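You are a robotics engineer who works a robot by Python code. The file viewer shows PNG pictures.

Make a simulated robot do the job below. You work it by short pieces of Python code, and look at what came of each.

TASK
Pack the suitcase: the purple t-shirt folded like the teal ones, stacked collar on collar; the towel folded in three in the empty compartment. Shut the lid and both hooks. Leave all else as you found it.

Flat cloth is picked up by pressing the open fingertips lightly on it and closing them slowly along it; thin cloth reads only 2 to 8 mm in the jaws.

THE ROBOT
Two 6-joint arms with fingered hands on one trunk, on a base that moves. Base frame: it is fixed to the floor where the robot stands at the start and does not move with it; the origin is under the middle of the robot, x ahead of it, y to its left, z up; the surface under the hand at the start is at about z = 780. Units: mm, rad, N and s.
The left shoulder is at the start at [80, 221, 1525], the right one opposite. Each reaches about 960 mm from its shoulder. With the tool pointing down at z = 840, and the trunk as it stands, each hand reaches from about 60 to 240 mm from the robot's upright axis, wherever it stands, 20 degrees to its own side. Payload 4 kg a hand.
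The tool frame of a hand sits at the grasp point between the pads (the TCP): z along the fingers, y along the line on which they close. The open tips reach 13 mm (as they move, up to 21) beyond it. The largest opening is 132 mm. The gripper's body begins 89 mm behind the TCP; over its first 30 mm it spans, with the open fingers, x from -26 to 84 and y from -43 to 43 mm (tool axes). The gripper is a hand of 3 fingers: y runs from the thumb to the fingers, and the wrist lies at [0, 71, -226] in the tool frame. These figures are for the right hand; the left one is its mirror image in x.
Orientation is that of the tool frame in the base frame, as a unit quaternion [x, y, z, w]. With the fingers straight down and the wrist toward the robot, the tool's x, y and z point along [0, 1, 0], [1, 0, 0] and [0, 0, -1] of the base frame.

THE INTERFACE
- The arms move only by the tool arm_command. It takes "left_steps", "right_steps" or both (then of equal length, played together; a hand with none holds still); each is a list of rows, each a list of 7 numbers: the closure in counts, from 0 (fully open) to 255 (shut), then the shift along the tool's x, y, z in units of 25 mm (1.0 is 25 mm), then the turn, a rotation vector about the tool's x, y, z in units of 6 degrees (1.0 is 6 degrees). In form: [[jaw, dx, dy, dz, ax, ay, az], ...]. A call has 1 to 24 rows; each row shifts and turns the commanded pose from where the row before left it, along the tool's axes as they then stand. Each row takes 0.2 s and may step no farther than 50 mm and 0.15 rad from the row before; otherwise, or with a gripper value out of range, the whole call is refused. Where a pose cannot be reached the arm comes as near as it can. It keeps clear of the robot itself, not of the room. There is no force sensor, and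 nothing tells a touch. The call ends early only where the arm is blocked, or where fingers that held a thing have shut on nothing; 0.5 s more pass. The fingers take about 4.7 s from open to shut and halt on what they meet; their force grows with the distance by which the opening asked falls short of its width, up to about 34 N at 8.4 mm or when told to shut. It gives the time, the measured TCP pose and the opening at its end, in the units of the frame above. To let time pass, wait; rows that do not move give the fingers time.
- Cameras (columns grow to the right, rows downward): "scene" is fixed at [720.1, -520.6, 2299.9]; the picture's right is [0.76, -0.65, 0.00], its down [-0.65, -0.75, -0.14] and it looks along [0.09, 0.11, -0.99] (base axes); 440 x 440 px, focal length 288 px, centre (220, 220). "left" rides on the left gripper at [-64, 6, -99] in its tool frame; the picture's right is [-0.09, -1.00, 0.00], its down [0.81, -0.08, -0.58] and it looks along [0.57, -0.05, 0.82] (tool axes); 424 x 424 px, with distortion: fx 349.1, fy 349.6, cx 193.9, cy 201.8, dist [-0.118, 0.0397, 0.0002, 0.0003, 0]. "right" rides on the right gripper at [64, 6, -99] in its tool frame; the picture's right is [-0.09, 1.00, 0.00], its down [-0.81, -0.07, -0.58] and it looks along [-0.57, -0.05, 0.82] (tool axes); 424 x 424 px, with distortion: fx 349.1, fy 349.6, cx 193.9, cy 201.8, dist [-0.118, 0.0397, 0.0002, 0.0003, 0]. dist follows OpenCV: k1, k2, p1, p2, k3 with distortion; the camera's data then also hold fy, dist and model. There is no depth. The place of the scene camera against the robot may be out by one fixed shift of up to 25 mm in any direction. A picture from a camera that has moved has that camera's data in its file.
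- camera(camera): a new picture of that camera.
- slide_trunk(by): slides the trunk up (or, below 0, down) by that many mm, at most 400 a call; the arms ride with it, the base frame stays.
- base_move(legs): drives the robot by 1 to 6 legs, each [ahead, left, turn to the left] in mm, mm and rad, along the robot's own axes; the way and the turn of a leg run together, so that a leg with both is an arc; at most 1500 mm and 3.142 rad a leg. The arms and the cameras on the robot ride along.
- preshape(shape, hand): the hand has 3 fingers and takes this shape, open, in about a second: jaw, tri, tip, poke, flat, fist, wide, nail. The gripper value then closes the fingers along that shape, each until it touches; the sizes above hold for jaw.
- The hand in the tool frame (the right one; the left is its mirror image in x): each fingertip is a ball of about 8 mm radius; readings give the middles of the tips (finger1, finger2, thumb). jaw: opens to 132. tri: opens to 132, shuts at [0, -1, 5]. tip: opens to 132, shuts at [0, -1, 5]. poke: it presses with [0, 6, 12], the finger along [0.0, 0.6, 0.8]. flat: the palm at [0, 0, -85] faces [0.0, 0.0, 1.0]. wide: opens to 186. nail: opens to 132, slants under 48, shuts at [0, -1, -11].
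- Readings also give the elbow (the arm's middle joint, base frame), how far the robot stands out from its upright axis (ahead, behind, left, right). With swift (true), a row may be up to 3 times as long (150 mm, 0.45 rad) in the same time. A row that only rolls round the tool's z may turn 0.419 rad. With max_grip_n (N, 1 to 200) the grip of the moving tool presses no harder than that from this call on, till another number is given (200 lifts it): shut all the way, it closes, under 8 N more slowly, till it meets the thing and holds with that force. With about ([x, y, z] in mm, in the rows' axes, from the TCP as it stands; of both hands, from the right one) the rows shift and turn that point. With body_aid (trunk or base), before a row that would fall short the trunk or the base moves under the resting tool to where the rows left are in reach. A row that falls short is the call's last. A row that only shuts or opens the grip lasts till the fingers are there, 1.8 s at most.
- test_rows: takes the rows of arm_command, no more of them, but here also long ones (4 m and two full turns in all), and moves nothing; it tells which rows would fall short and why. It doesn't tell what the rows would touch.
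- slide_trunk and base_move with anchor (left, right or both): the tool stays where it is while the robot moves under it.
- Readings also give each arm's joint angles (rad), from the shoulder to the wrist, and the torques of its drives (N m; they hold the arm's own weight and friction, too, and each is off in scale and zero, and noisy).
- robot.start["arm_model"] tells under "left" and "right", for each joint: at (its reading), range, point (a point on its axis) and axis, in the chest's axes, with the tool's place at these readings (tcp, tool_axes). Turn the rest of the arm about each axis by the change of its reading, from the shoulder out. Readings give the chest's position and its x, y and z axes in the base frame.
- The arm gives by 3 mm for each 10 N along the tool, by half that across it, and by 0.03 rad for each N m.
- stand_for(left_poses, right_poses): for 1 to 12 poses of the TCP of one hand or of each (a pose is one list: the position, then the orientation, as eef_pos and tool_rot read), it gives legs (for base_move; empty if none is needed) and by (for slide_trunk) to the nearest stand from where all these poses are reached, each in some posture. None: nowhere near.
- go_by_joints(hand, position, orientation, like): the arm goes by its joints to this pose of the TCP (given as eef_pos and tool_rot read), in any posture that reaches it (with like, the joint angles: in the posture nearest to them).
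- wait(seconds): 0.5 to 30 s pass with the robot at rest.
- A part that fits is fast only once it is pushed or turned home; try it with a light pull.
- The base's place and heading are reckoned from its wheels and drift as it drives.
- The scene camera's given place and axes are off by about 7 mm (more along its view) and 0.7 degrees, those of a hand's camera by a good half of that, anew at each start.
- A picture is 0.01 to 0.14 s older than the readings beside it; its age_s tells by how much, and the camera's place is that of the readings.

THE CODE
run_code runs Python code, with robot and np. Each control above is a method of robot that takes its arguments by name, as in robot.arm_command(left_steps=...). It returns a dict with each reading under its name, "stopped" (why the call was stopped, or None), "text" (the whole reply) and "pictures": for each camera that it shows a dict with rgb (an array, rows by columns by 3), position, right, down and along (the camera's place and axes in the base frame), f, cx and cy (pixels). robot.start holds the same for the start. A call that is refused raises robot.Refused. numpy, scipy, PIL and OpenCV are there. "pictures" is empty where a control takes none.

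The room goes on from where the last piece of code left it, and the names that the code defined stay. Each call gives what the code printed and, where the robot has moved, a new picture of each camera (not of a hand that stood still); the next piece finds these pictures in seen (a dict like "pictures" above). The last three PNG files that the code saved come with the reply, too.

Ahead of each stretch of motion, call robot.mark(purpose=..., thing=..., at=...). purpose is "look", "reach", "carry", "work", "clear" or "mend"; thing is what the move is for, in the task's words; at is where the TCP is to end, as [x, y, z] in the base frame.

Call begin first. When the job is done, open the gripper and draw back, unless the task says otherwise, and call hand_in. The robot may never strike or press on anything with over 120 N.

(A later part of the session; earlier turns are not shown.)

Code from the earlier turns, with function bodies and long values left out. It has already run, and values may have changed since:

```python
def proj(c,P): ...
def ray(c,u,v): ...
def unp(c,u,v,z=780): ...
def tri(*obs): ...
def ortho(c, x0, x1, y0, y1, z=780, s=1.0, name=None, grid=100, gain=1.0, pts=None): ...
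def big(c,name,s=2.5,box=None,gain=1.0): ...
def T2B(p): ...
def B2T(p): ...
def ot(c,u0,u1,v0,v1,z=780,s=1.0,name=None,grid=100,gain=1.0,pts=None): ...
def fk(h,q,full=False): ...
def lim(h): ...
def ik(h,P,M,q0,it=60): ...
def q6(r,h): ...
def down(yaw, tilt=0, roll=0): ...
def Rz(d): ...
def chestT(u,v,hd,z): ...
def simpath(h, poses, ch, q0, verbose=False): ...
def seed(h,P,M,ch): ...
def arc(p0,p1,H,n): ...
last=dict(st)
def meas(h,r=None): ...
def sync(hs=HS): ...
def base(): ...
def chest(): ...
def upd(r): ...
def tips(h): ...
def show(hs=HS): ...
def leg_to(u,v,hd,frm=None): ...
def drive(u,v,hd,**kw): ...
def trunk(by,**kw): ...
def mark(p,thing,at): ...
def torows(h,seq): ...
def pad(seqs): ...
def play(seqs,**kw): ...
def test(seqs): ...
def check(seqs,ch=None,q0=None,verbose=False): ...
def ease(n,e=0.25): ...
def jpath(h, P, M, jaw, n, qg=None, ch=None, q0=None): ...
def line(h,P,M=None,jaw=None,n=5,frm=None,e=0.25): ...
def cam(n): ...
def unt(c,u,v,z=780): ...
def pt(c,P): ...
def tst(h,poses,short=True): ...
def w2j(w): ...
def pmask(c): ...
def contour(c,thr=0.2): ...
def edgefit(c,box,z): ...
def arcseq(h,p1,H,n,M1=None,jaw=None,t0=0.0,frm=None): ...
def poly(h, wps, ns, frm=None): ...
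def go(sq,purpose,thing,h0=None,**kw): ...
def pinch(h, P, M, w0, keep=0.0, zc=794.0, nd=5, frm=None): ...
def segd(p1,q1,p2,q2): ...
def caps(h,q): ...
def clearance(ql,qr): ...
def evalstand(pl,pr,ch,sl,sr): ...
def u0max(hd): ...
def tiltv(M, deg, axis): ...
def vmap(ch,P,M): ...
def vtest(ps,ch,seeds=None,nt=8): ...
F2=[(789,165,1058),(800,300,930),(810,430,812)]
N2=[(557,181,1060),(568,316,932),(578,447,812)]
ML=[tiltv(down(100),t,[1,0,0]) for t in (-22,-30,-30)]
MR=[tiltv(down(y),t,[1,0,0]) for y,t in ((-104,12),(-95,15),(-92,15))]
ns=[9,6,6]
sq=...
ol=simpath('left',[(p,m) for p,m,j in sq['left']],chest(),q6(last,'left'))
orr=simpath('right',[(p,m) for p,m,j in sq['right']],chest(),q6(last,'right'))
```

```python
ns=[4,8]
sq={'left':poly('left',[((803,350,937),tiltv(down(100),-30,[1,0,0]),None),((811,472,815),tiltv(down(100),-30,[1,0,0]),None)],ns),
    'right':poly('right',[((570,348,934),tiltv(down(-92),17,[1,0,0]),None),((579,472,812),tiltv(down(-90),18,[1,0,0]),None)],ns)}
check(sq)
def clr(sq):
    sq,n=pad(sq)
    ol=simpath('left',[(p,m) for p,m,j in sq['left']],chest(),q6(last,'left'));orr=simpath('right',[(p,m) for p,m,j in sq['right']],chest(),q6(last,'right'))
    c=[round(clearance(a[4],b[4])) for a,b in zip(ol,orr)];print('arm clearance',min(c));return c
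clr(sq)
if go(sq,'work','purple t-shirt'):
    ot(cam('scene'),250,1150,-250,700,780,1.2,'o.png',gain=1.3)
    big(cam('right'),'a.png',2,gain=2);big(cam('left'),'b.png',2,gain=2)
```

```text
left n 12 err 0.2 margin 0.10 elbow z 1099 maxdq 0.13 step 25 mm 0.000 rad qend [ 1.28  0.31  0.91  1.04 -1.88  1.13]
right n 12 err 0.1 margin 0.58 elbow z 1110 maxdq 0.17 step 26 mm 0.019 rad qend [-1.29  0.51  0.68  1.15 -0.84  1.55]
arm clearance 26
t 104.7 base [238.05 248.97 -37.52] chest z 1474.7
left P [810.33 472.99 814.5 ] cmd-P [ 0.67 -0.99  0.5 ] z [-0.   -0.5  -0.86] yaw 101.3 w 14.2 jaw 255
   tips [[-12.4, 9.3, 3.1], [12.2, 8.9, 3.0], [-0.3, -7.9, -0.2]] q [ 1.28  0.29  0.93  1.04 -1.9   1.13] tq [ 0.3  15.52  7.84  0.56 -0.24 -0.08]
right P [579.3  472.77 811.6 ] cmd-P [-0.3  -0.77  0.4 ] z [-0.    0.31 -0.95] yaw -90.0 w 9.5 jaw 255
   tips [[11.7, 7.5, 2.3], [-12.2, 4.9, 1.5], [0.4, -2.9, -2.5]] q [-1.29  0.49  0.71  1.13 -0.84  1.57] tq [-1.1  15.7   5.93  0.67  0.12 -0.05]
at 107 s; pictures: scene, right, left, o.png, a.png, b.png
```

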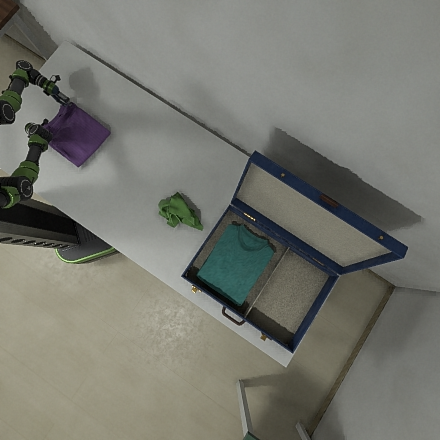

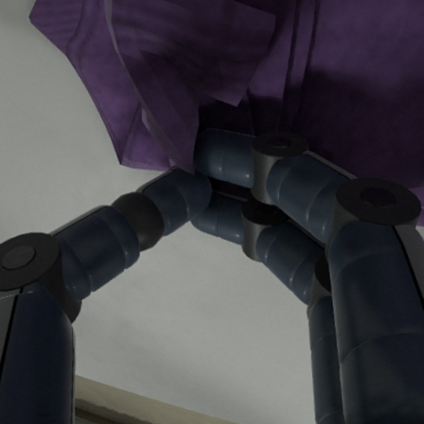

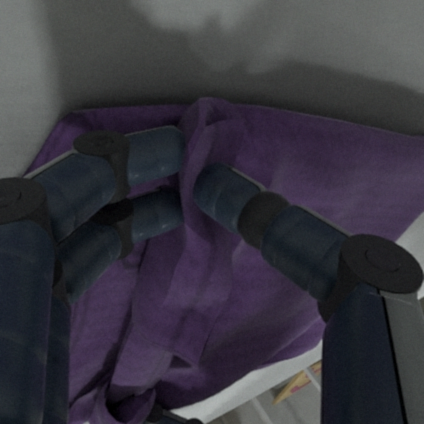

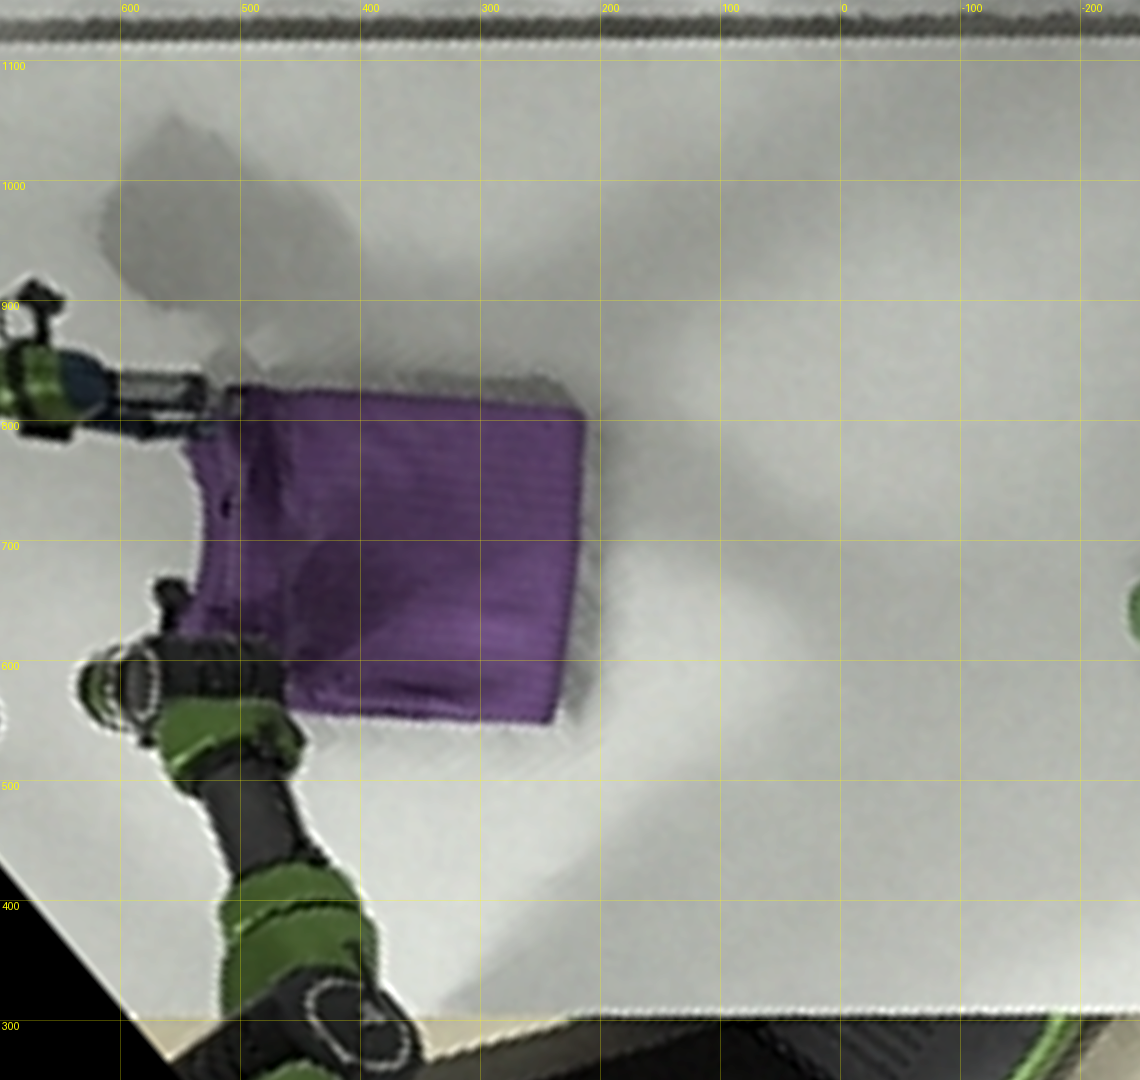

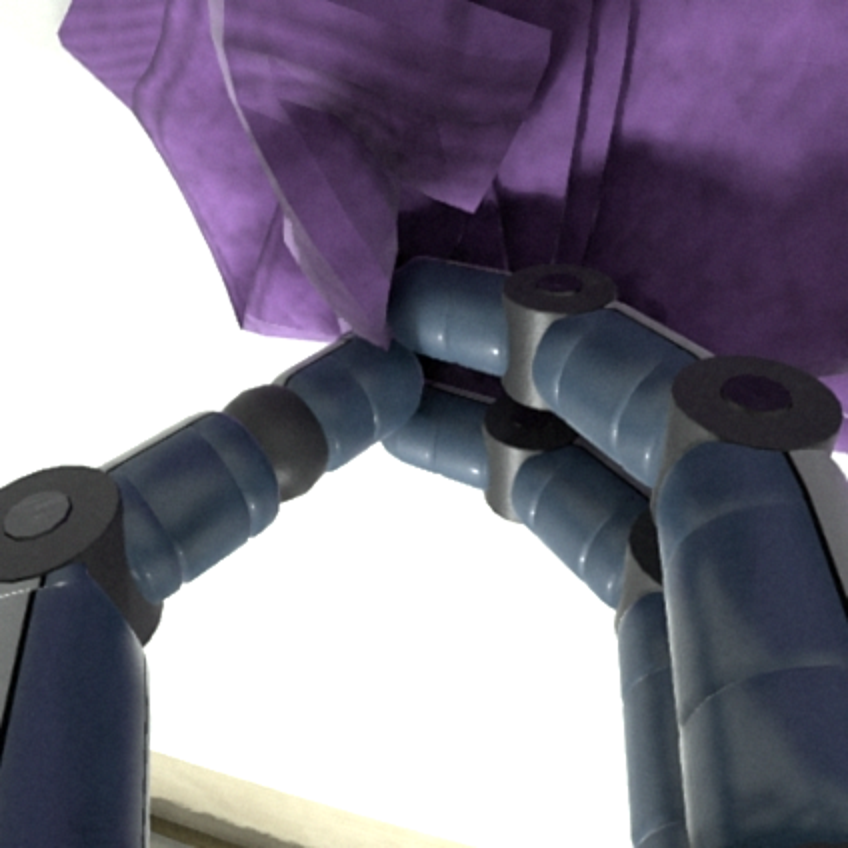

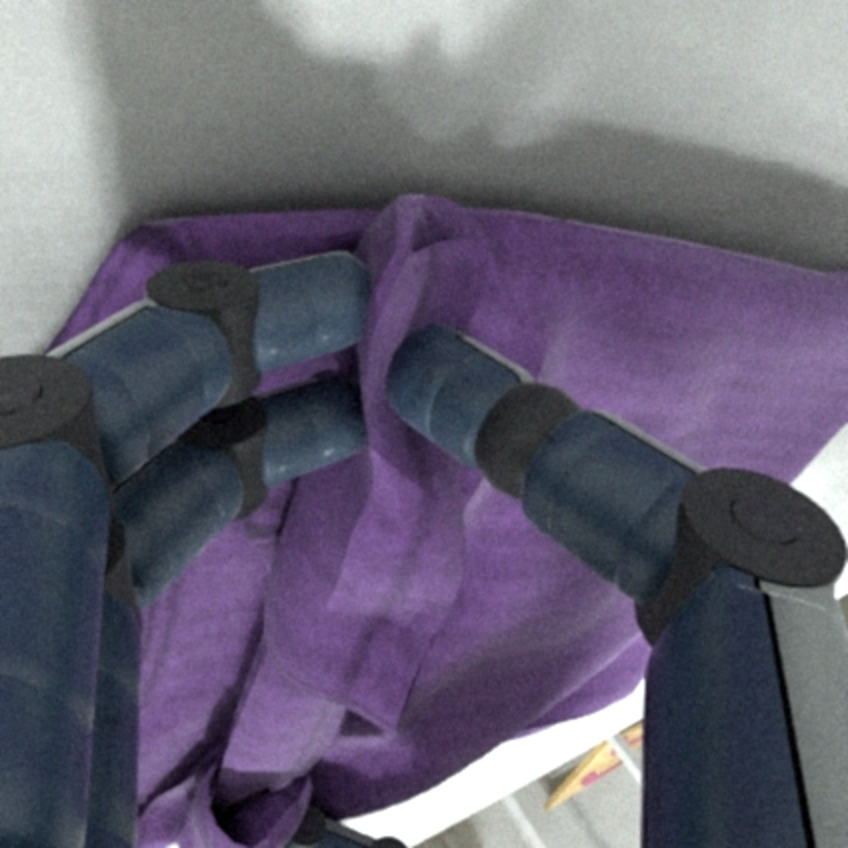

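```python
a=line('left',(811,481,815),None,w2j(30),5,e=0);b=line('right',(580,481,812),None,w2j(30),5,e=0)
a+=line('left',(811,470,870),None,w2j(36),4,frm=a[-1],e=0.1);b+=line('right',(580,470,868),None,w2j(36),4,frm=b[-1],e=0.1)
sq={'left':a,'right':b};check(sq);clr(sq)
if go(sq,'clear','purple t-shirt'):
    ot(cam('scene'),400,1000,50,700,790,1.8,'o.png',gain=1.5)
    big(cam('right'),'a.png',2,gain=2);big(cam('left'),'b.png',2,gain=2)
```

```text
left n 9 err 0.1 margin 0.03 elbow z 1118 maxdq 0.09 step 14 mm 0.000 rad qend [ 1.27  0.23  1.2   1.11 -1.98  1.33]
right n 9 err 0.1 margin 0.57 elbow z 1147 maxdq 0.12 step 14 mm 0.000 rad qend [-1.28  0.41  1.02  0.99 -0.96  1.8 ]
arm clearance 10
t 112.7 base [238.05 248.97 -37.52] chest z 1474.7
left P [810.61 470.95 869.1 ] cmd-P [ 0.39 -0.95  0.9 ] z [-0.   -0.5  -0.86] yaw 101.4 w 35.0 jaw 186
   tips [[-12.1, 26.4, 6.1], [11.5, 26.1, 5.3], [0.5, -27.5, 3.7]] q [ 1.28  0.22  1.2   1.11 -1.99  1.32] tq [ 1.04 15.6   7.48  0.71 -0.32 -0.06]
right P [580.01 470.41 867.5 ] cmd-P [-0.01 -0.41  0.5 ] z [-0.    0.31 -0.95] yaw -90.0 w 36.1 jaw 186
   tips [[12.6, 26.2, 5.8], [-12.2, 26.7, 5.1], [-0.1, -27.0, 4.3]] q [-1.29  0.41  1.03  0.98 -0.96  1.81] tq [-0.08 16.37  6.84  0.74  0.27 -0.23]
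at 113 s; pictures: scene, right, left, o.png, a.png, b.png
```

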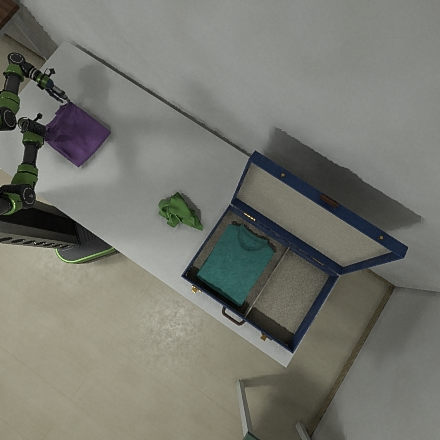

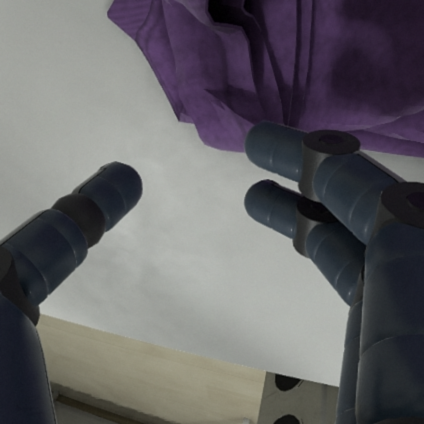

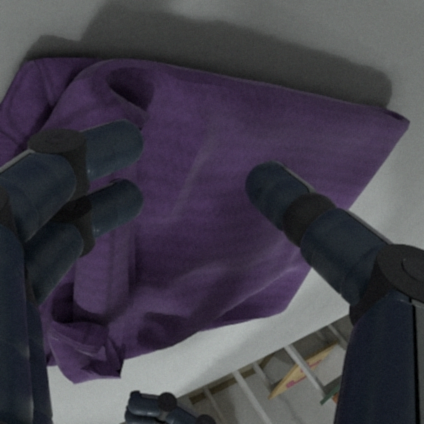

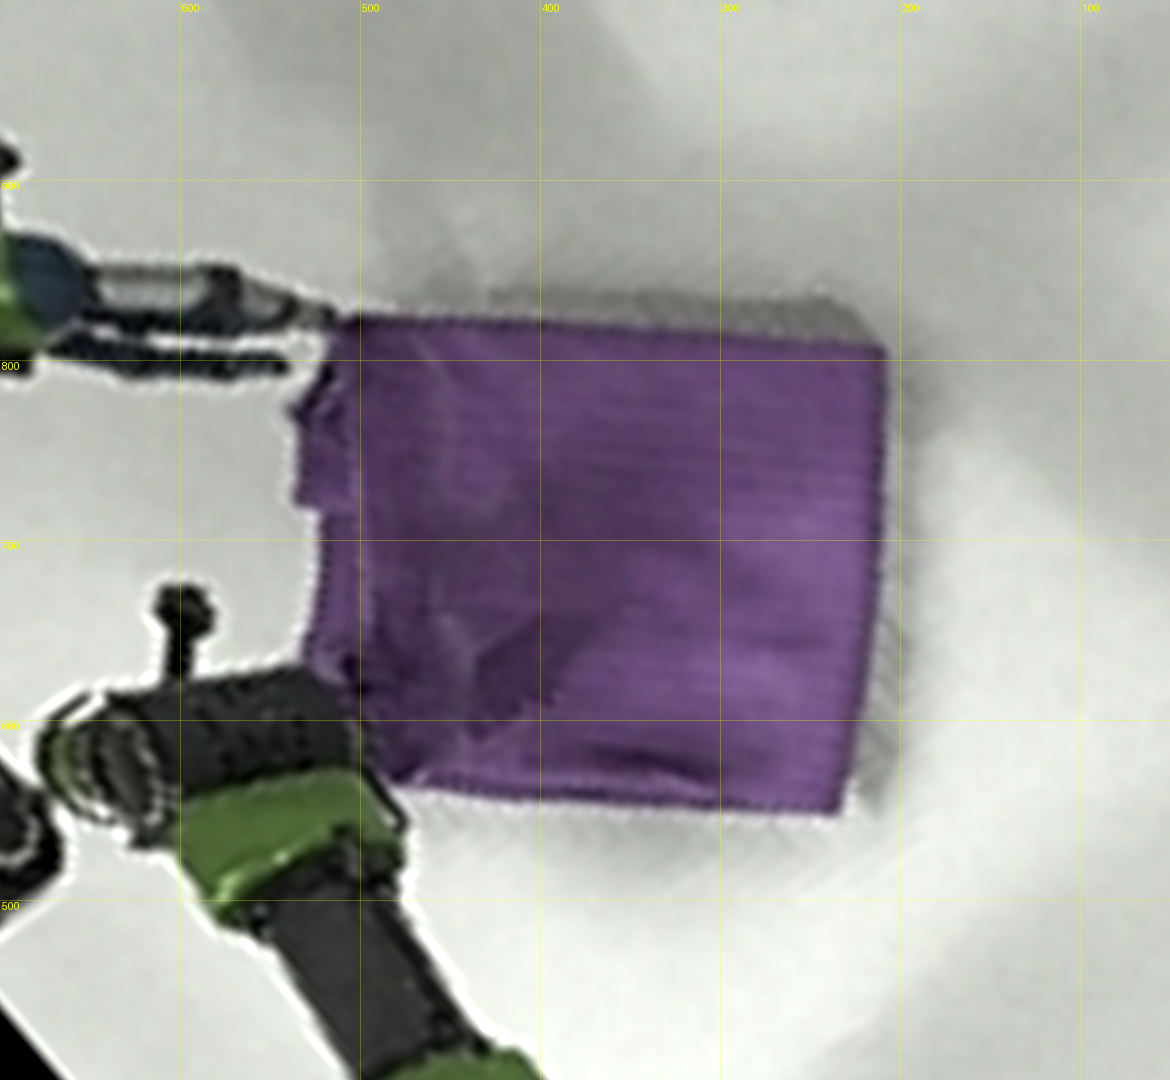

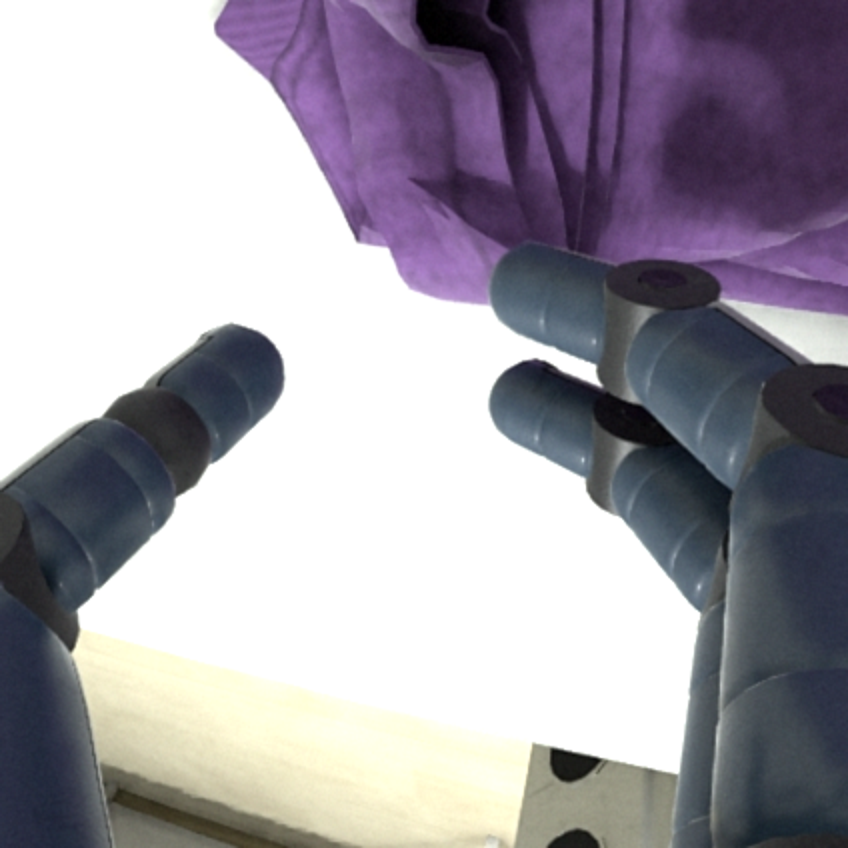

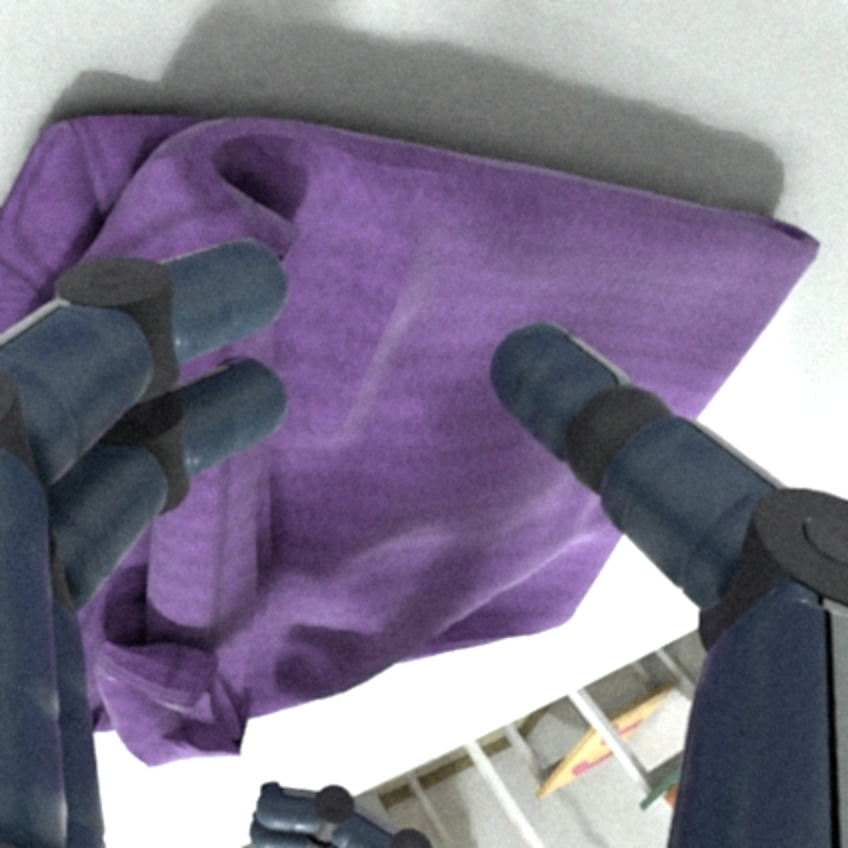

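```python
sq={'left':line('left',(783,220,858),down(96),w2j(40),9),'right':line('right',(580,240,858),down(-88),w2j(40),9)}
check(sq);clr(sq)
if go(sq,'reach','purple t-shirt'):
    ot(cam('scene'),400,1000,50,700,790,1.8,'o.png',gain=1.5)
    ot(cam('right'),480,720,120,360,790,3,'a.png',grid=20,gain=1.8,pts=tips('right'))
    ot(cam('left'),640,880,110,350,790,3,'b.png',grid=20,gain=1.8,pts=tips('left'))
```

```text
left n 9 err 0.0 margin 0.05 elbow z 1098 maxdq 0.14 step 35 mm 0.073 rad qend [ 0.4  -0.06  1.7   0.66 -1.4   1.89]
right n 9 err 0.2 margin 0.60 elbow z 1112 maxdq 0.07 step 32 mm 0.044 rad qend [-0.98  0.17  1.43  0.68 -1.41  1.82]
arm clearance 10
t 115.8 base [238.05 248.97 -37.52] chest z 1474.7
left P [782.51 220.8  857.7 ] cmd-P [ 0.49 -0.8   0.3 ] z [-0. -0. -1.] yaw 95.9 w 38.2 jaw 178
   tips [[-11.7, 27.0, 5.6], [11.8, 26.5, 5.9], [-0.2, -28.1, 3.5]] q [ 0.41 -0.08  1.72  0.66 -1.41  1.88] tq [ 0.5   9.62  8.36  0.34  0.13 -0.11]
right P [580.32 240.5  858.2 ] cmd-P [-0.32 -0.5  -0.2 ] z [-0.  0. -1.] yaw -88.2 w 39.4 jaw 178
   tips [[12.3, 28.1, 4.4], [-11.3, 27.4, 4.9], [-0.1, -28.3, 4.1]] q [-0.98  0.16  1.44  0.67 -1.41  1.83] tq [-0.16 11.35  7.17  0.41  0.08 -0.11]
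at 116 s; pictures: scene, right, left, o.png, a.png, b.png
```

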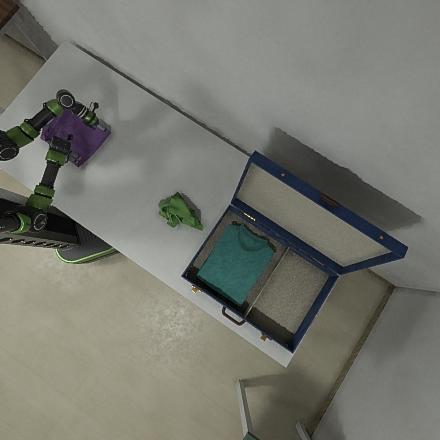

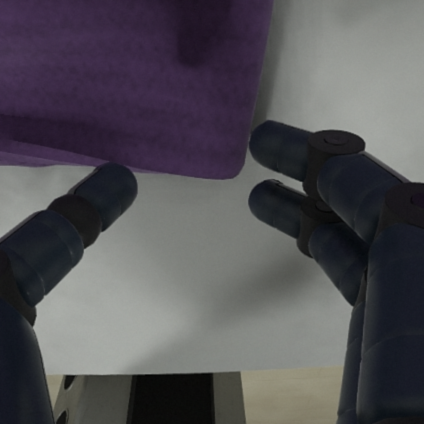

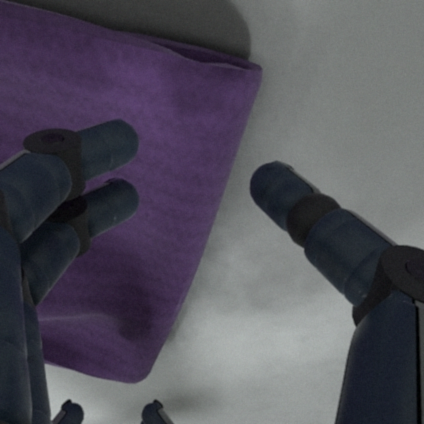

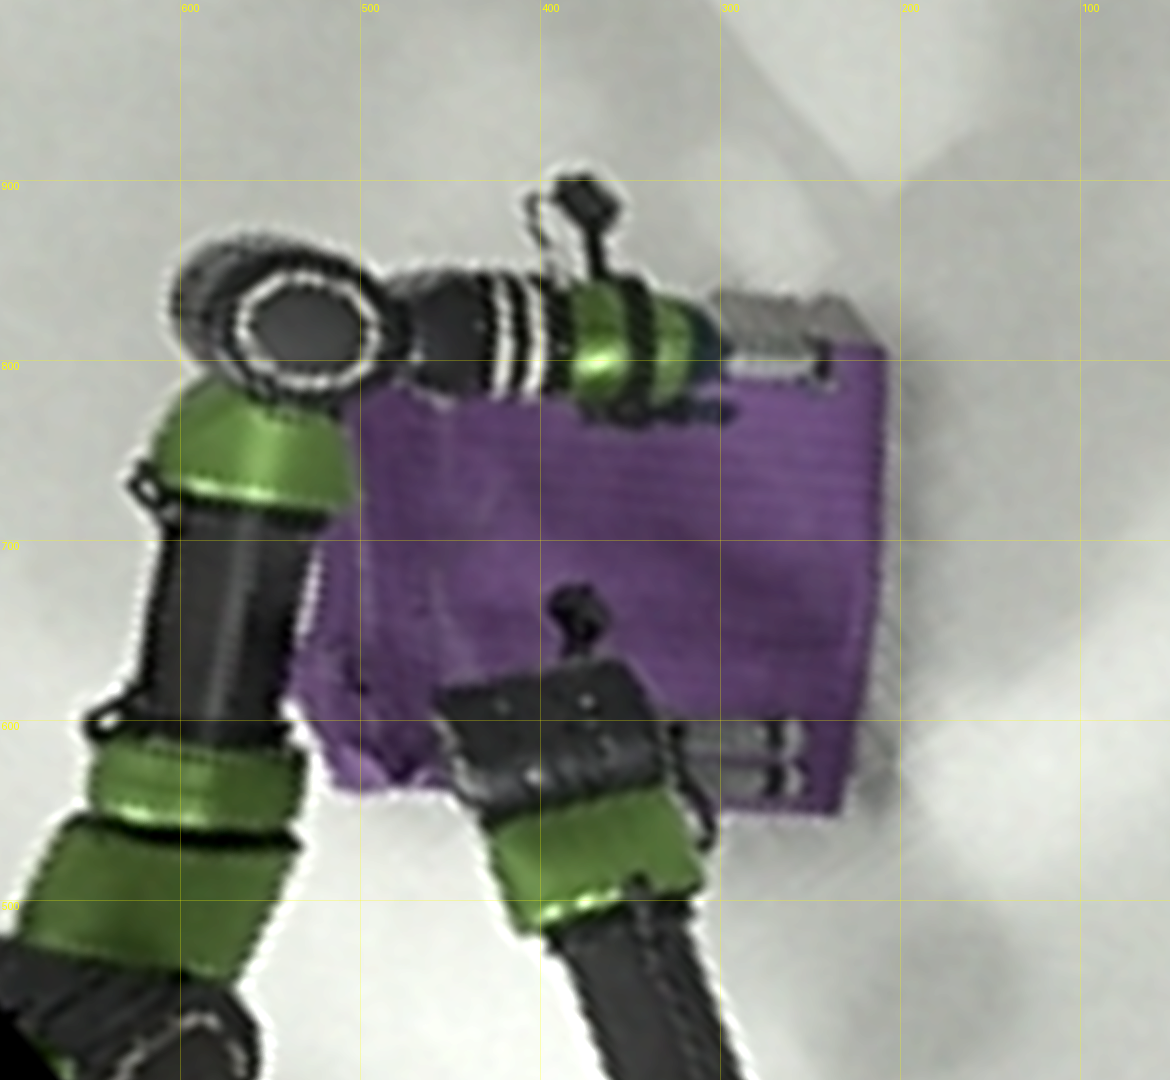

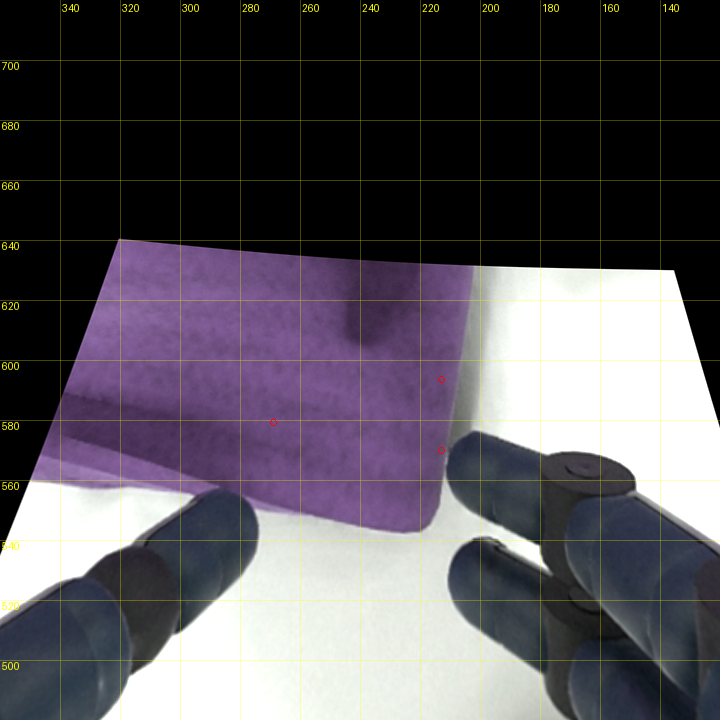

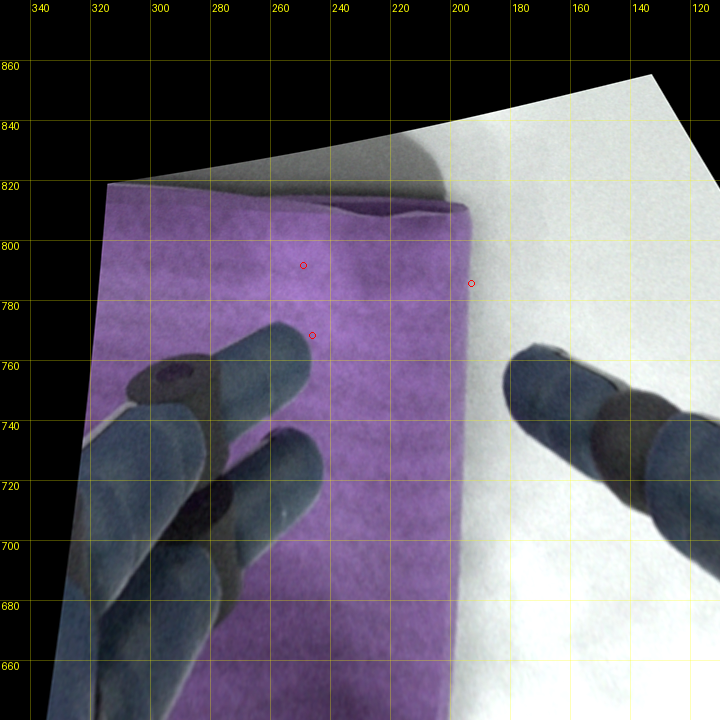

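```python
print(B2T(tri((cam('left'),143,381),(cam('right'),238,178))[0]))
a=pinch('left',(785,218),down(94),40,keep=-0.5,nd=5,zc=797);b=pinch('right',(577,235),down(-85),40,keep=0.5,nd=5,zc=797)
a+=line('left',a[-1][0]+[2,20,60],n=5,frm=a[-1]);b+=line('right',b[-1][0]+[-1,20,60],n=5,frm=b[-1])
sq={'left':a,'right':b};check(sq);clr(sq)
if go(sq,'reach','purple t-shirt'):
    ot(cam('scene'),400,1000,50,700,790,1.8,'o.png',gain=1.5)
    big(cam('right'),'a.png',2,gain=2);big(cam('left'),'b.png',2,gain=2)
```

```text
[555.27 219.31 810.39]
left n 21 err 0.2 margin 0.54 elbow z 1098 maxdq 0.06 step 16 mm 0.009 rad qend [ 0.48 -0.06  1.7   0.68 -1.47  1.79]
right n 21 err 0.2 margin 0.61 elbow z 1112 maxdq 0.06 step 16 mm 0.013 rad qend [-1.03  0.19  1.39  0.68 -1.4   1.81]
arm clearance 38
t 120.4 base [238.05 248.97 -37.52] chest z 1474.6
left P [785.63 247.5  857.  ] cmd-P [ 0.75 -0.52  0.  ] z [-0. -0. -1.] yaw 94.0 w 17.2 jaw 255
   tips [[-12.4, 10.8, 2.2], [11.7, 11.0, 2.3], [-0.3, -7.9, -1.9]] q [ 0.48 -0.08  1.72  0.68 -1.47  1.79] tq [ 1.04  8.71  9.34  0.39  0.29 -0.16]
right P [575.43 264.38 857.1 ] cmd-P [-0.22 -0.41 -0.1 ] z [ 0.  0. -1.] yaw -85.3 w 14.9 jaw 255
   tips [[11.4, 11.5, 4.3], [-11.7, 10.9, 3.4], [0.6, -8.6, -0.9]] q [-1.04  0.18  1.41  0.67 -1.4   1.82] tq [-0.42 11.68  7.35  0.61 -0.02 -0.1 ]
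at 121 s; pictures: scene, right, left, o.png, a.png, b.png
```

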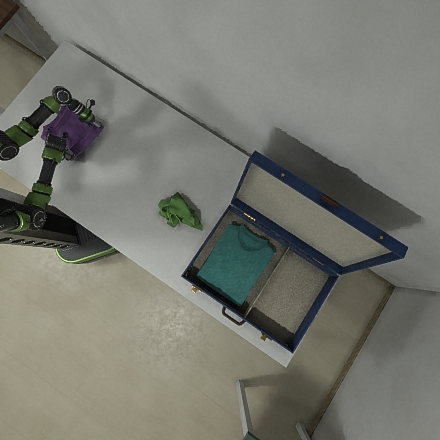

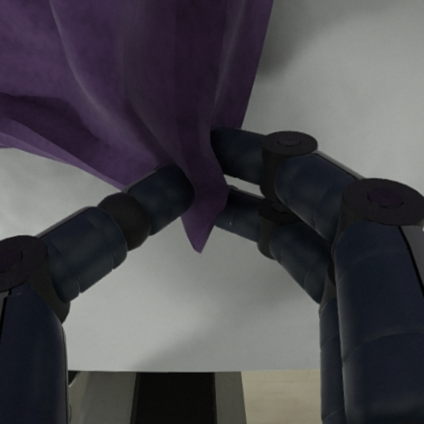

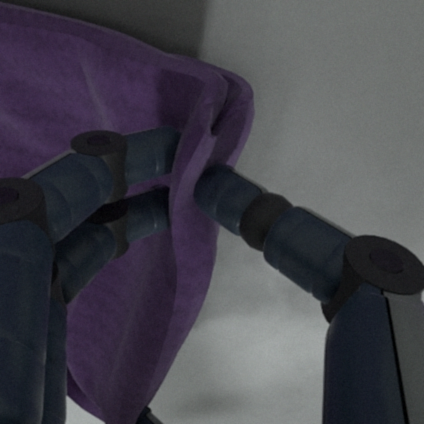

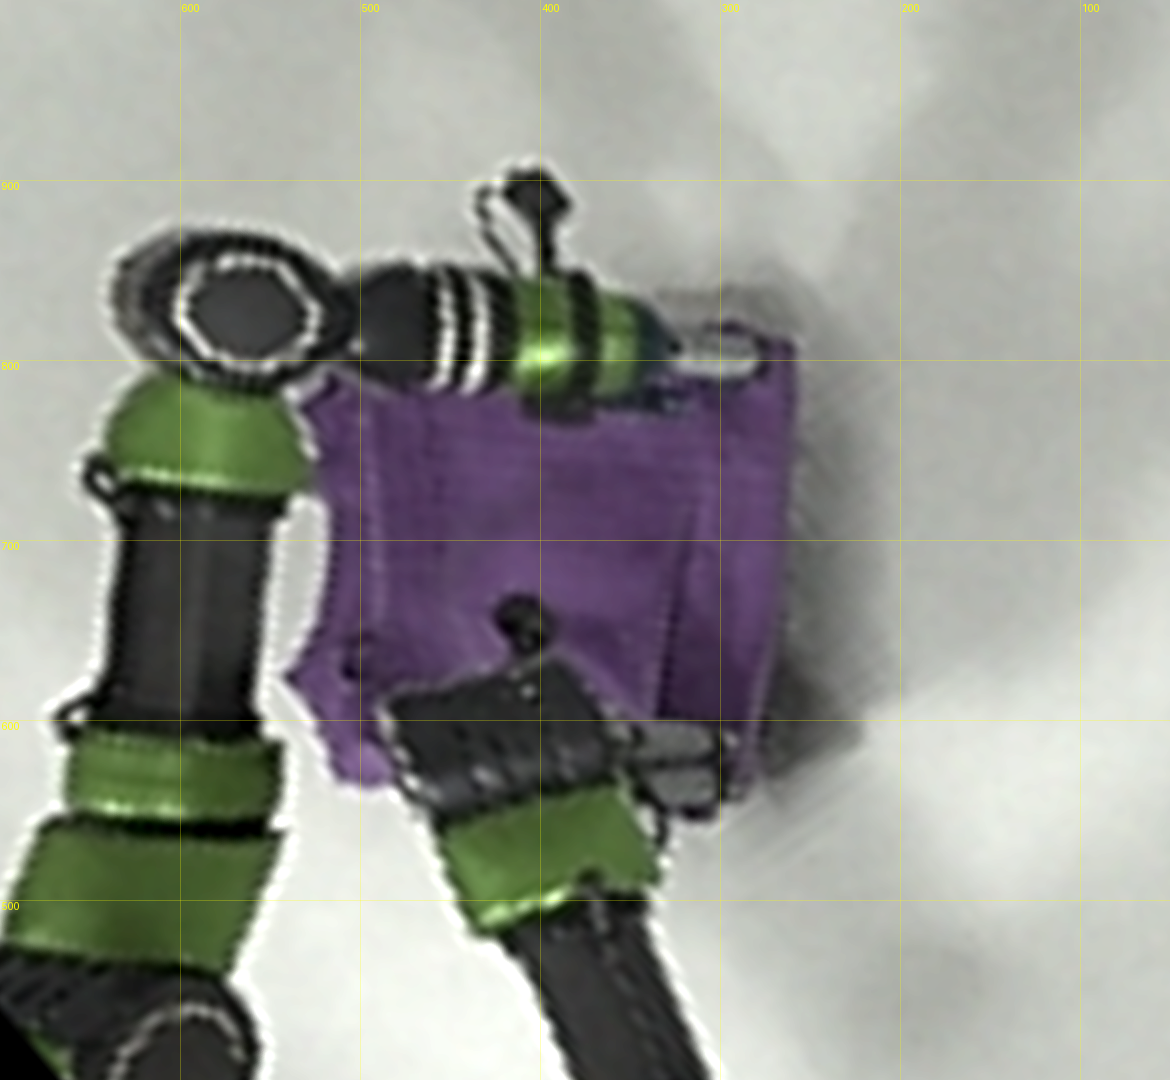

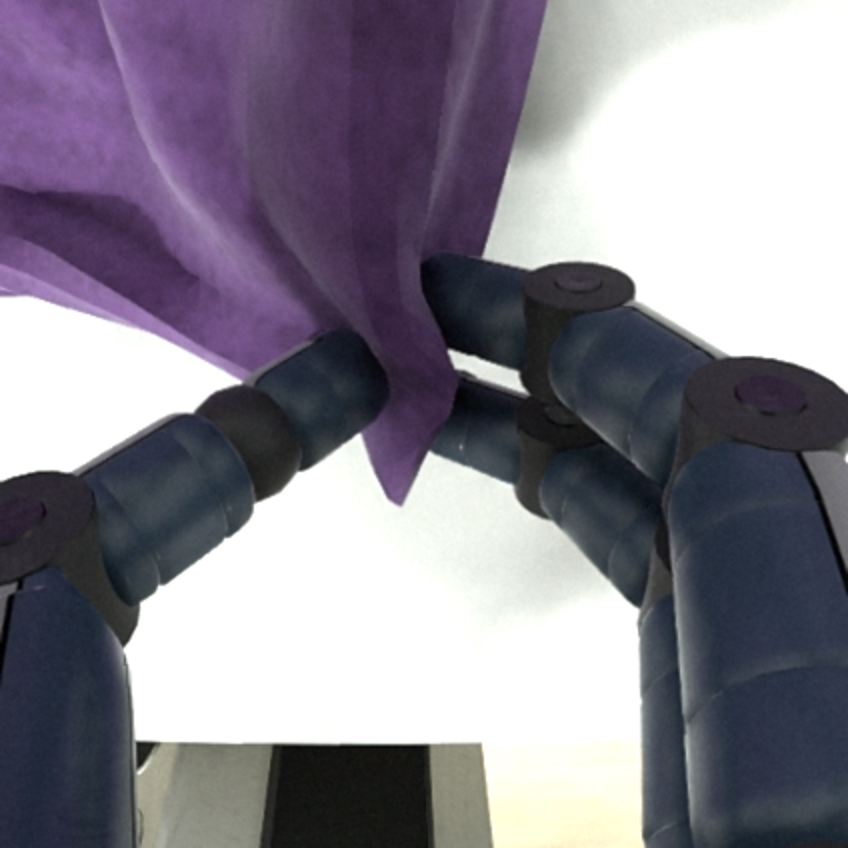

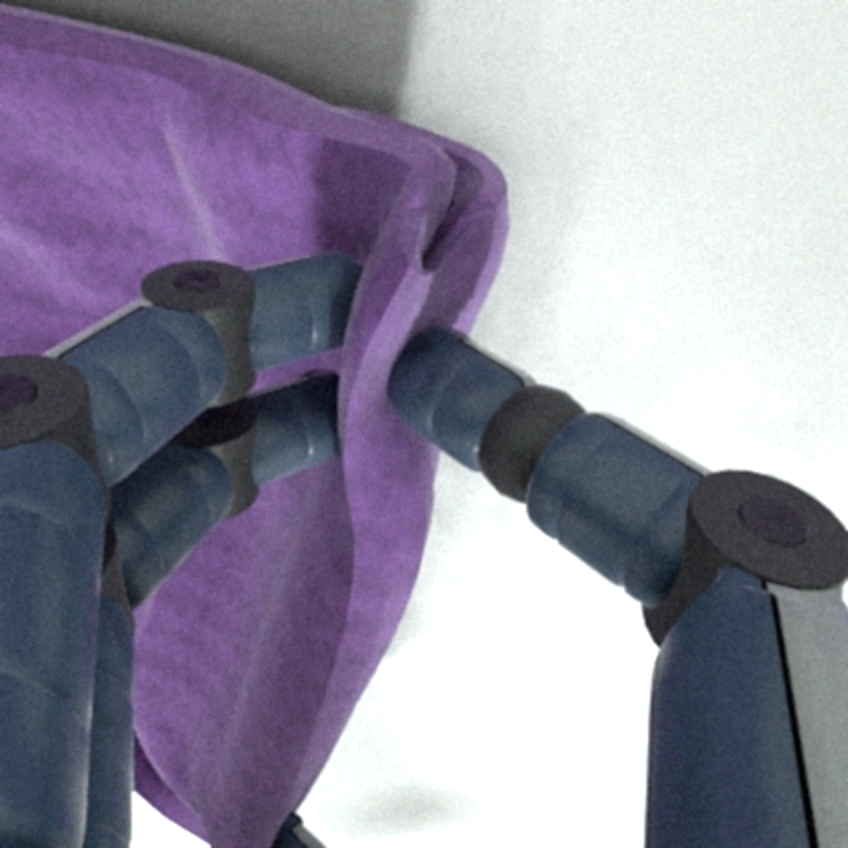

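```python
def pair(c,phi,tau,half=105.5,dl=0,tauL=None,dr=0):
    d=np.array([np.cos(np.radians(phi+90)),np.sin(np.radians(phi+90)),0]);c=np.array(c,float)
    ML=tiltv(down(phi+180-dl),-(tau if tauL is None else tauL),d);MR=tiltv(down(phi+dr),-tau,d)
    return (c+half*d,ML),(c-half*d,MR)
print(pair((0,0,0),0,30)[0][1][:,2],pair((0,0,0),0,30)[1][1][:,2])
def pairseq(keys,ns,e=0.2,jaw=255):
    # keys: rows (u,v,z,phi,tau,half,dl,tauL,dr)
    keys=np.array(keys,float);t=np.r_[0,np.cumsum(ns)]/sum(ns)
    from scipy.interpolate import PchipInterpolator
    f=PchipInterpolator(t,keys,axis=0);out={'left':[],'right':[]}
    for s in ease(sum(ns),e):
        k=f(s);l,r=pair(k[:3],k[3],k[4],k[5],k[6],k[7],k[8]);out['left'].append((*l,jaw));out['right'].append((*r,jaw))
    return out
b=base();ch=chestT(b[0]+7,b[1]+5,b[2],1585)
K=[(680.8,255.5,967,-85.4,0,105.8,0.6,0,0),(688,225,1130,-80,22,106,2,15,0),(712,70,1240,-58,45,106,6,30,0),(714,-116,1275,-37.5,55,106,12,35,0)]
sq=pairseq(K,[7,8,8]);
ol=simpath('left',[(p,m) for p,m,j in sq['left']],ch,q6(last,'left'),True);orr=simpath('right',[(p,m) for p,m,j in sq['right']],ch,q6(last,'right'),True)
print([round(clearance(a[4],b[4])) for a,b in zip(ol,orr)])
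ch2=chestT(150,-772,0,1585)
K2=[(750,-772,1275,0,55,106,12,35,0),(795,-772,1200,0,50,106,12,30,0),(620,-772,1020,0,35,106,12,15,0),(455,-772,865,0,15,106,12,0,0)]
s2=pairseq(K2,[3,4,4])
ol=simpath('left',[(p,m) for p,m,j in s2['left']],ch2,ol[-1][4],True);orr=simpath('right',[(p,m) for p,m,j in s2['right']],ch2,orr[-1][4],True)
print([round(clearance(a[4],b[4])) for a,b in zip(ol,orr)])
```

```text
[ 0.5  -0.   -0.87] [ 0.5  -0.   -0.87]
l [786. 264. 976.] e0.0 m0.50 el [ 440.  381. 1209.] q [ 0.53 -0.1   1.75  0.7  -1.51  1.78] dq0.04
l [787. 264. 991.] e0.0 m0.47 el [ 439.  381. 1209.] q [ 0.54 -0.1   1.79  0.72 -1.54  1.79] dq0.04
l [ 787.  263. 1011.] e0.0 m0.43 el [ 439.  381. 1209.] q [ 0.56 -0.1   1.85  0.75 -1.58  1.82] dq0.05
l [ 788.  261. 1036.] e0.0 m0.38 el [ 440.  381. 1209.] q [ 0.57 -0.1   1.91  0.79 -1.62  1.85] dq0.06
l [ 789.  257. 1064.] e0.0 m0.35 el [ 442.  381. 1209.] q [ 0.59 -0.09  1.97  0.83 -1.66  1.9 ] dq0.06
l [ 790.  253. 1090.] e0.0 m0.32 el [ 445.  381. 1209.] q [ 0.6  -0.08  2.03  0.88 -1.68  1.96] dq0.06
l [ 791.  247. 1114.] e0.0 m0.31 el [ 449.  381. 1209.] q [ 0.61 -0.08  2.07  0.92 -1.69  2.01] dq0.05
l [ 793.  242. 1136.] e0.0 m0.31 el [ 452.  381. 1209.] q [ 0.62 -0.07  2.12  0.96 -1.69  2.06] dq0.05
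l [ 795.  231. 1156.] e0.0 m0.34 el [ 454.  380. 1209.] q [ 0.61 -0.06  2.16  0.98 -1.67  2.12] dq0.06
l [ 798.  217. 1176.] e0.0 m0.37 el [ 454.  380. 1209.] q [ 0.58 -0.06  2.2   0.98 -1.61  2.19] dq0.07
l [ 801.  199. 1194.] e0.0 m0.33 el [ 454.  379. 1209.] q [ 0.54 -0.06  2.24  0.97 -1.54  2.26] dq0.07
l [ 803.  178. 1211.] e0.0 m0.29 el [ 452.  379. 1209.] q [ 0.49 -0.07  2.27  0.92 -1.45  2.33] dq0.09
l [ 804.  157. 1225.] e0.0 m0.26 el [ 450.  378. 1209.] q [ 0.41 -0.07  2.31  0.85 -1.36  2.41] dq0.09
l [ 803.  135. 1236.] e0.0 m0.23 el [ 448.  378. 1209.] q [ 0.33 -0.07  2.33  0.76 -1.28  2.49] dq0.09
l [ 800.  115. 1244.] e0.0 m0.22 el [ 448.  377. 1209.] q [ 0.25 -0.07  2.35  0.66 -1.21  2.57] dq0.10
l [ 798.   94. 1252.] e0.0 m0.21 el [ 450.  375. 1209.] q [ 0.16 -0.07  2.36  0.54 -1.15  2.65] dq0.12
l [ 794.   71. 1259.] e0.0 m0.21 el [ 454.  371. 1209.] q [ 0.07 -0.05  2.36  0.41 -1.1   2.75] dq0.13
l [ 791.   48. 1265.] e0.0 m0.15 el [ 460.  364. 1210.] q [-0.03 -0.03  2.34  0.27 -1.06  2.85] dq0.14
l [ 787.   24. 1270.] e0.0 m0.05 el [ 466.  354. 1211.] q [-0.12  0.    2.32  0.12 -1.04  2.95] dq0.14
l [ 784.    4. 1273.] e6.7 m0.00 el [ 472.  344. 1212.] q [-0.19  0.03  2.29  0.   -1.03  3.  ] dq0.12
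l [ 782.  -12. 1274.] e20.1 m0.00 el [ 477.  333. 1214.] q [-0.25  0.06  2.26 -0.09 -1.03  3.  ] dq0.09
l [ 780.  -24. 1275.] e29.5 m0.00 el [ 480.  325. 1215.] q [-0.28  0.08  2.23 -0.15 -1.03  3.  ] dq0.06
l [ 779.  -32. 1275.] e35.2 m0.00 el [ 482.  320. 1216.] q [-0.31  0.1   2.22 -0.19 -1.03  3.  ] dq0.04
r [575. 247. 976.] e0.0 m0.56 el [ 258.   63. 1220.] q [-1.    0.15  1.48  0.66 -1.45  1.82] dq0.07
r [576. 246. 991.] e0.0 m0.52 el [ 259.   65. 1221.] q [-1.02  0.15  1.52  0.62 -1.49  1.86] dq0.04
r [ 576.  244. 1011.] e0.0 m0.46 el [ 261.   67. 1221.] q [-1.03  0.16  1.58  0.58 -1.55  1.91] dq0.06
r [ 577.  240. 1036.] e0.0 m0.38 el [ 266.   71. 1223.] q [-1.05  0.18  1.63  0.53 -1.63  1.95] dq0.08
r [ 578.  233. 1064.] e0.0 m0.28 el [ 273.   76. 1226.] q [-1.07  0.2   1.69  0.47 -1.72  1.99] dq0.10
r [ 580.  224. 1090.] e0.0 m0.19 el [ 281.   81. 1229.] q [-1.08  0.23  1.74  0.42 -1.82  2.  ] dq0.10
r [ 582.  214. 1114.] e0.0 m0.10 el [ 288.   86. 1232.] q [-1.09  0.25  1.78  0.37 -1.91  2.  ] dq0.09
r [ 584.  203. 1136.] e0.0 m0.02 el [ 295.   90. 1235.] q [-1.1   0.27  1.81  0.32 -1.99  1.98] dq0.08
r [ 588.  185. 1156.] e20.8 m0.00 el [ 301.   92. 1237.] q [-1.09  0.29  1.85  0.26 -2.01  1.92] dq0.06
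r [ 594.  159. 1176.] e47.0 m0.00 el [ 305.   90. 1239.] q [-1.07  0.3   1.89  0.2  -2.01  1.82] dq0.10
r [ 601.  129. 1194.] e71.2 m0.00 el [ 309.   86. 1240.] q [-1.03  0.31  1.95  0.13 -2.01  1.69] dq0.13
r [ 608.   95. 1211.] e90.5 m0.00 el [ 310.   79. 1239.] q [-0.99  0.3   2.    0.05 -2.01  1.53] dq0.16
r [ 615.   61. 1225.] e103.0 m0.00 el [ 309.   71. 1238.] q [-0.93  0.29  2.06 -0.03 -2.01  1.36] dq0.17
r [ 620.   28. 1236.] e108.1 m0.00 el [ 306.   61. 1235.] q [-0.88  0.28  2.11 -0.09 -2.01  1.19] dq0.17
r [ 624.   -3. 1244.] e107.7 m0.00 el [ 302.   52. 1233.] q [-0.81  0.26  2.15 -0.14 -2.01  1.04] dq0.15
r [ 628.  -34. 1252.] e103.4 m0.00 el [ 298.   42. 1231.] q [-0.74  0.25  2.18 -0.17 -2.01  0.89] dq0.15
r [ 632.  -65. 1259.] e95.8 m0.00 el [ 294.   32. 1230.] q [-0.66  0.24  2.2  -0.18 -2.01  0.75] dq0.14
r [ 636.  -97. 1265.] e85.7 m0.00 el [ 292.   21. 1229.] q [-0.58  0.23  2.21 -0.18 -2.01  0.61] dq0.14
r [ 640. -128. 1270.] e74.4 m0.00 el [ 292.   10. 1229.] q [-0.49  0.23  2.21 -0.16 -2.01  0.49] dq0.13
r [ 644. -154. 1273.] e64.6 m0.00 el [ 292.    1. 1230.] q [-0.41  0.24  2.19 -0.14 -2.01  0.39] dq0.10
r [ 646. -175. 1274.] e56.9 m0.00 el [ 293.   -8. 1232.] q [-0.35  0.25  2.18 -0.12 -2.01  0.31] dq0.08
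r [ 648. -191. 1275.] e51.3 m0.00 el [ 295.  -14. 1233.] q [-0.31  0.26  2.16 -0.1  -2.01  0.26] dq0.05
r [ 649. -200. 1275.] e47.9 m0.00 el [ 296.  -18. 1234.] q [-0.28  0.27  2.15 -0.09 -2.01  0.22] dq0.03
[59, 53, 45, 38, 31, 29, 29, 32, 38, 47, 62, 66, 63, 67, 74, 82, 88, 94, 99, 99, 99, 98, 98]
l [ 766. -666. 1267.] e29.6 m0.00 el [ 308. -576. 1219.] q [-0.27  0.13  2.16 -0.15 -1.    3.  ] dq0.06
l [ 785. -666. 1247.] e28.9 m0.00 el [ 318. -577. 1221.] q [-0.25  0.15  2.07 -0.13 -0.96  3.  ] dq0.09
l [ 795. -666. 1215.] e29.9 m0.00 el [ 319. -576. 1221.] q [-0.24  0.16  1.98 -0.12 -0.91  3.  ] dq0.09
l [ 785. -666. 1174.] e33.2 m0.00 el [ 306. -573. 1218.] q [-0.25  0.12  1.93 -0.12 -0.87  3.  ] dq0.05
l [ 734. -666. 1120.] e43.1 m0.00 el [ 261. -563. 1211.] q [-0.27 -0.01  1.95 -0.14 -0.85  3.  ] dq0.13
l [ 666. -666. 1061.] e59.8 m0.00 el [ 206. -546. 1209.] q [-0.31 -0.16  1.97 -0.18 -0.81  3.  ] dq0.15
l [ 608. -666. 1008.] e78.7 m0.00 el [ 168. -531. 1214.] q [-0.36 -0.27  1.95 -0.22 -0.77  3.  ] dq0.11
l [ 558. -666.  960.] e98.8 m0.00 el [ 145. -517. 1219.] q [-0.41 -0.34  1.9  -0.26 -0.73  3.  ] dq0.07
l [ 509. -666.  914.] e122.6 m0.00 el [ 132. -504. 1224.] q [-0.48 -0.39  1.83 -0.31 -0.7   3.  ] dq0.07
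l [ 473. -666.  881.] e143.0 m0.00 el [ 128. -495. 1226.] q [-0.53 -0.41  1.76 -0.34 -0.68  3.  ] dq0.06
l [ 455. -666.  865.] e154.3 m0.00 el [ 128. -490. 1227.] q [-0.57 -0.42  1.73 -0.36 -0.68  3.  ] dq0.04
r [ 766. -878. 1267.] e35.4 m0.00 el [ 367. -953. 1238.] q [-0.29  0.3   2.07 -0.08 -2.01  0.23] dq0.08
r [ 785. -878. 1247.] e18.3 m0.00 el [ 375. -953. 1242.] q [-0.27  0.32  1.97 -0.07 -2.01  0.23] dq0.10
r [ 795. -878. 1215.] e1.3 m0.00 el [ 375. -955. 1241.] q [-0.26  0.32  1.88 -0.06 -2.01  0.23] dq0.09
r [ 785. -878. 1174.] e0.0 m0.04 el [ 361. -959. 1235.] q [-0.26  0.28  1.82 -0.04 -1.97  0.24] dq0.05
r [ 734. -878. 1120.] e0.0 m0.06 el [ 316. -969. 1220.] q [-0.28  0.15  1.86 -0.02 -1.94  0.27] dq0.13
r [ 666. -878. 1061.] e0.1 m0.10 el [ 259. -984. 1210.] q [-0.32 -0.01  1.89  0.01 -1.91  0.32] dq0.16
r [ 608. -878. 1008.] e0.0 m0.15 el [ 220. -997. 1208.] q [-0.35 -0.12  1.88  0.04 -1.86  0.36] dq0.11
r [ 558. -878.  960.] e0.0 m0.19 el [  195. -1007.  1210.] q [-0.39 -0.19  1.82  0.08 -1.82  0.4 ] dq0.07
r [ 509. -878.  914.] e0.0 m0.22 el [  180. -1015.  1211.] q [-0.42 -0.24  1.73  0.13 -1.78  0.43] dq0.08
r [ 473. -878.  881.] e0.0 m0.25 el [  174. -1020.  1212.] q [-0.44 -0.26  1.66  0.17 -1.76  0.44] dq0.08
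r [ 455. -878.  865.] e0.0 m0.26 el [  172. -1021.  1213.] q [-0.45 -0.26  1.61  0.19 -1.74  0.45] dq0.05
[98, 98, 98, 98, 98, 97, 96, 95, 93, 91, 89]
at 121 s; pictures: none, as the robot has not moved
```

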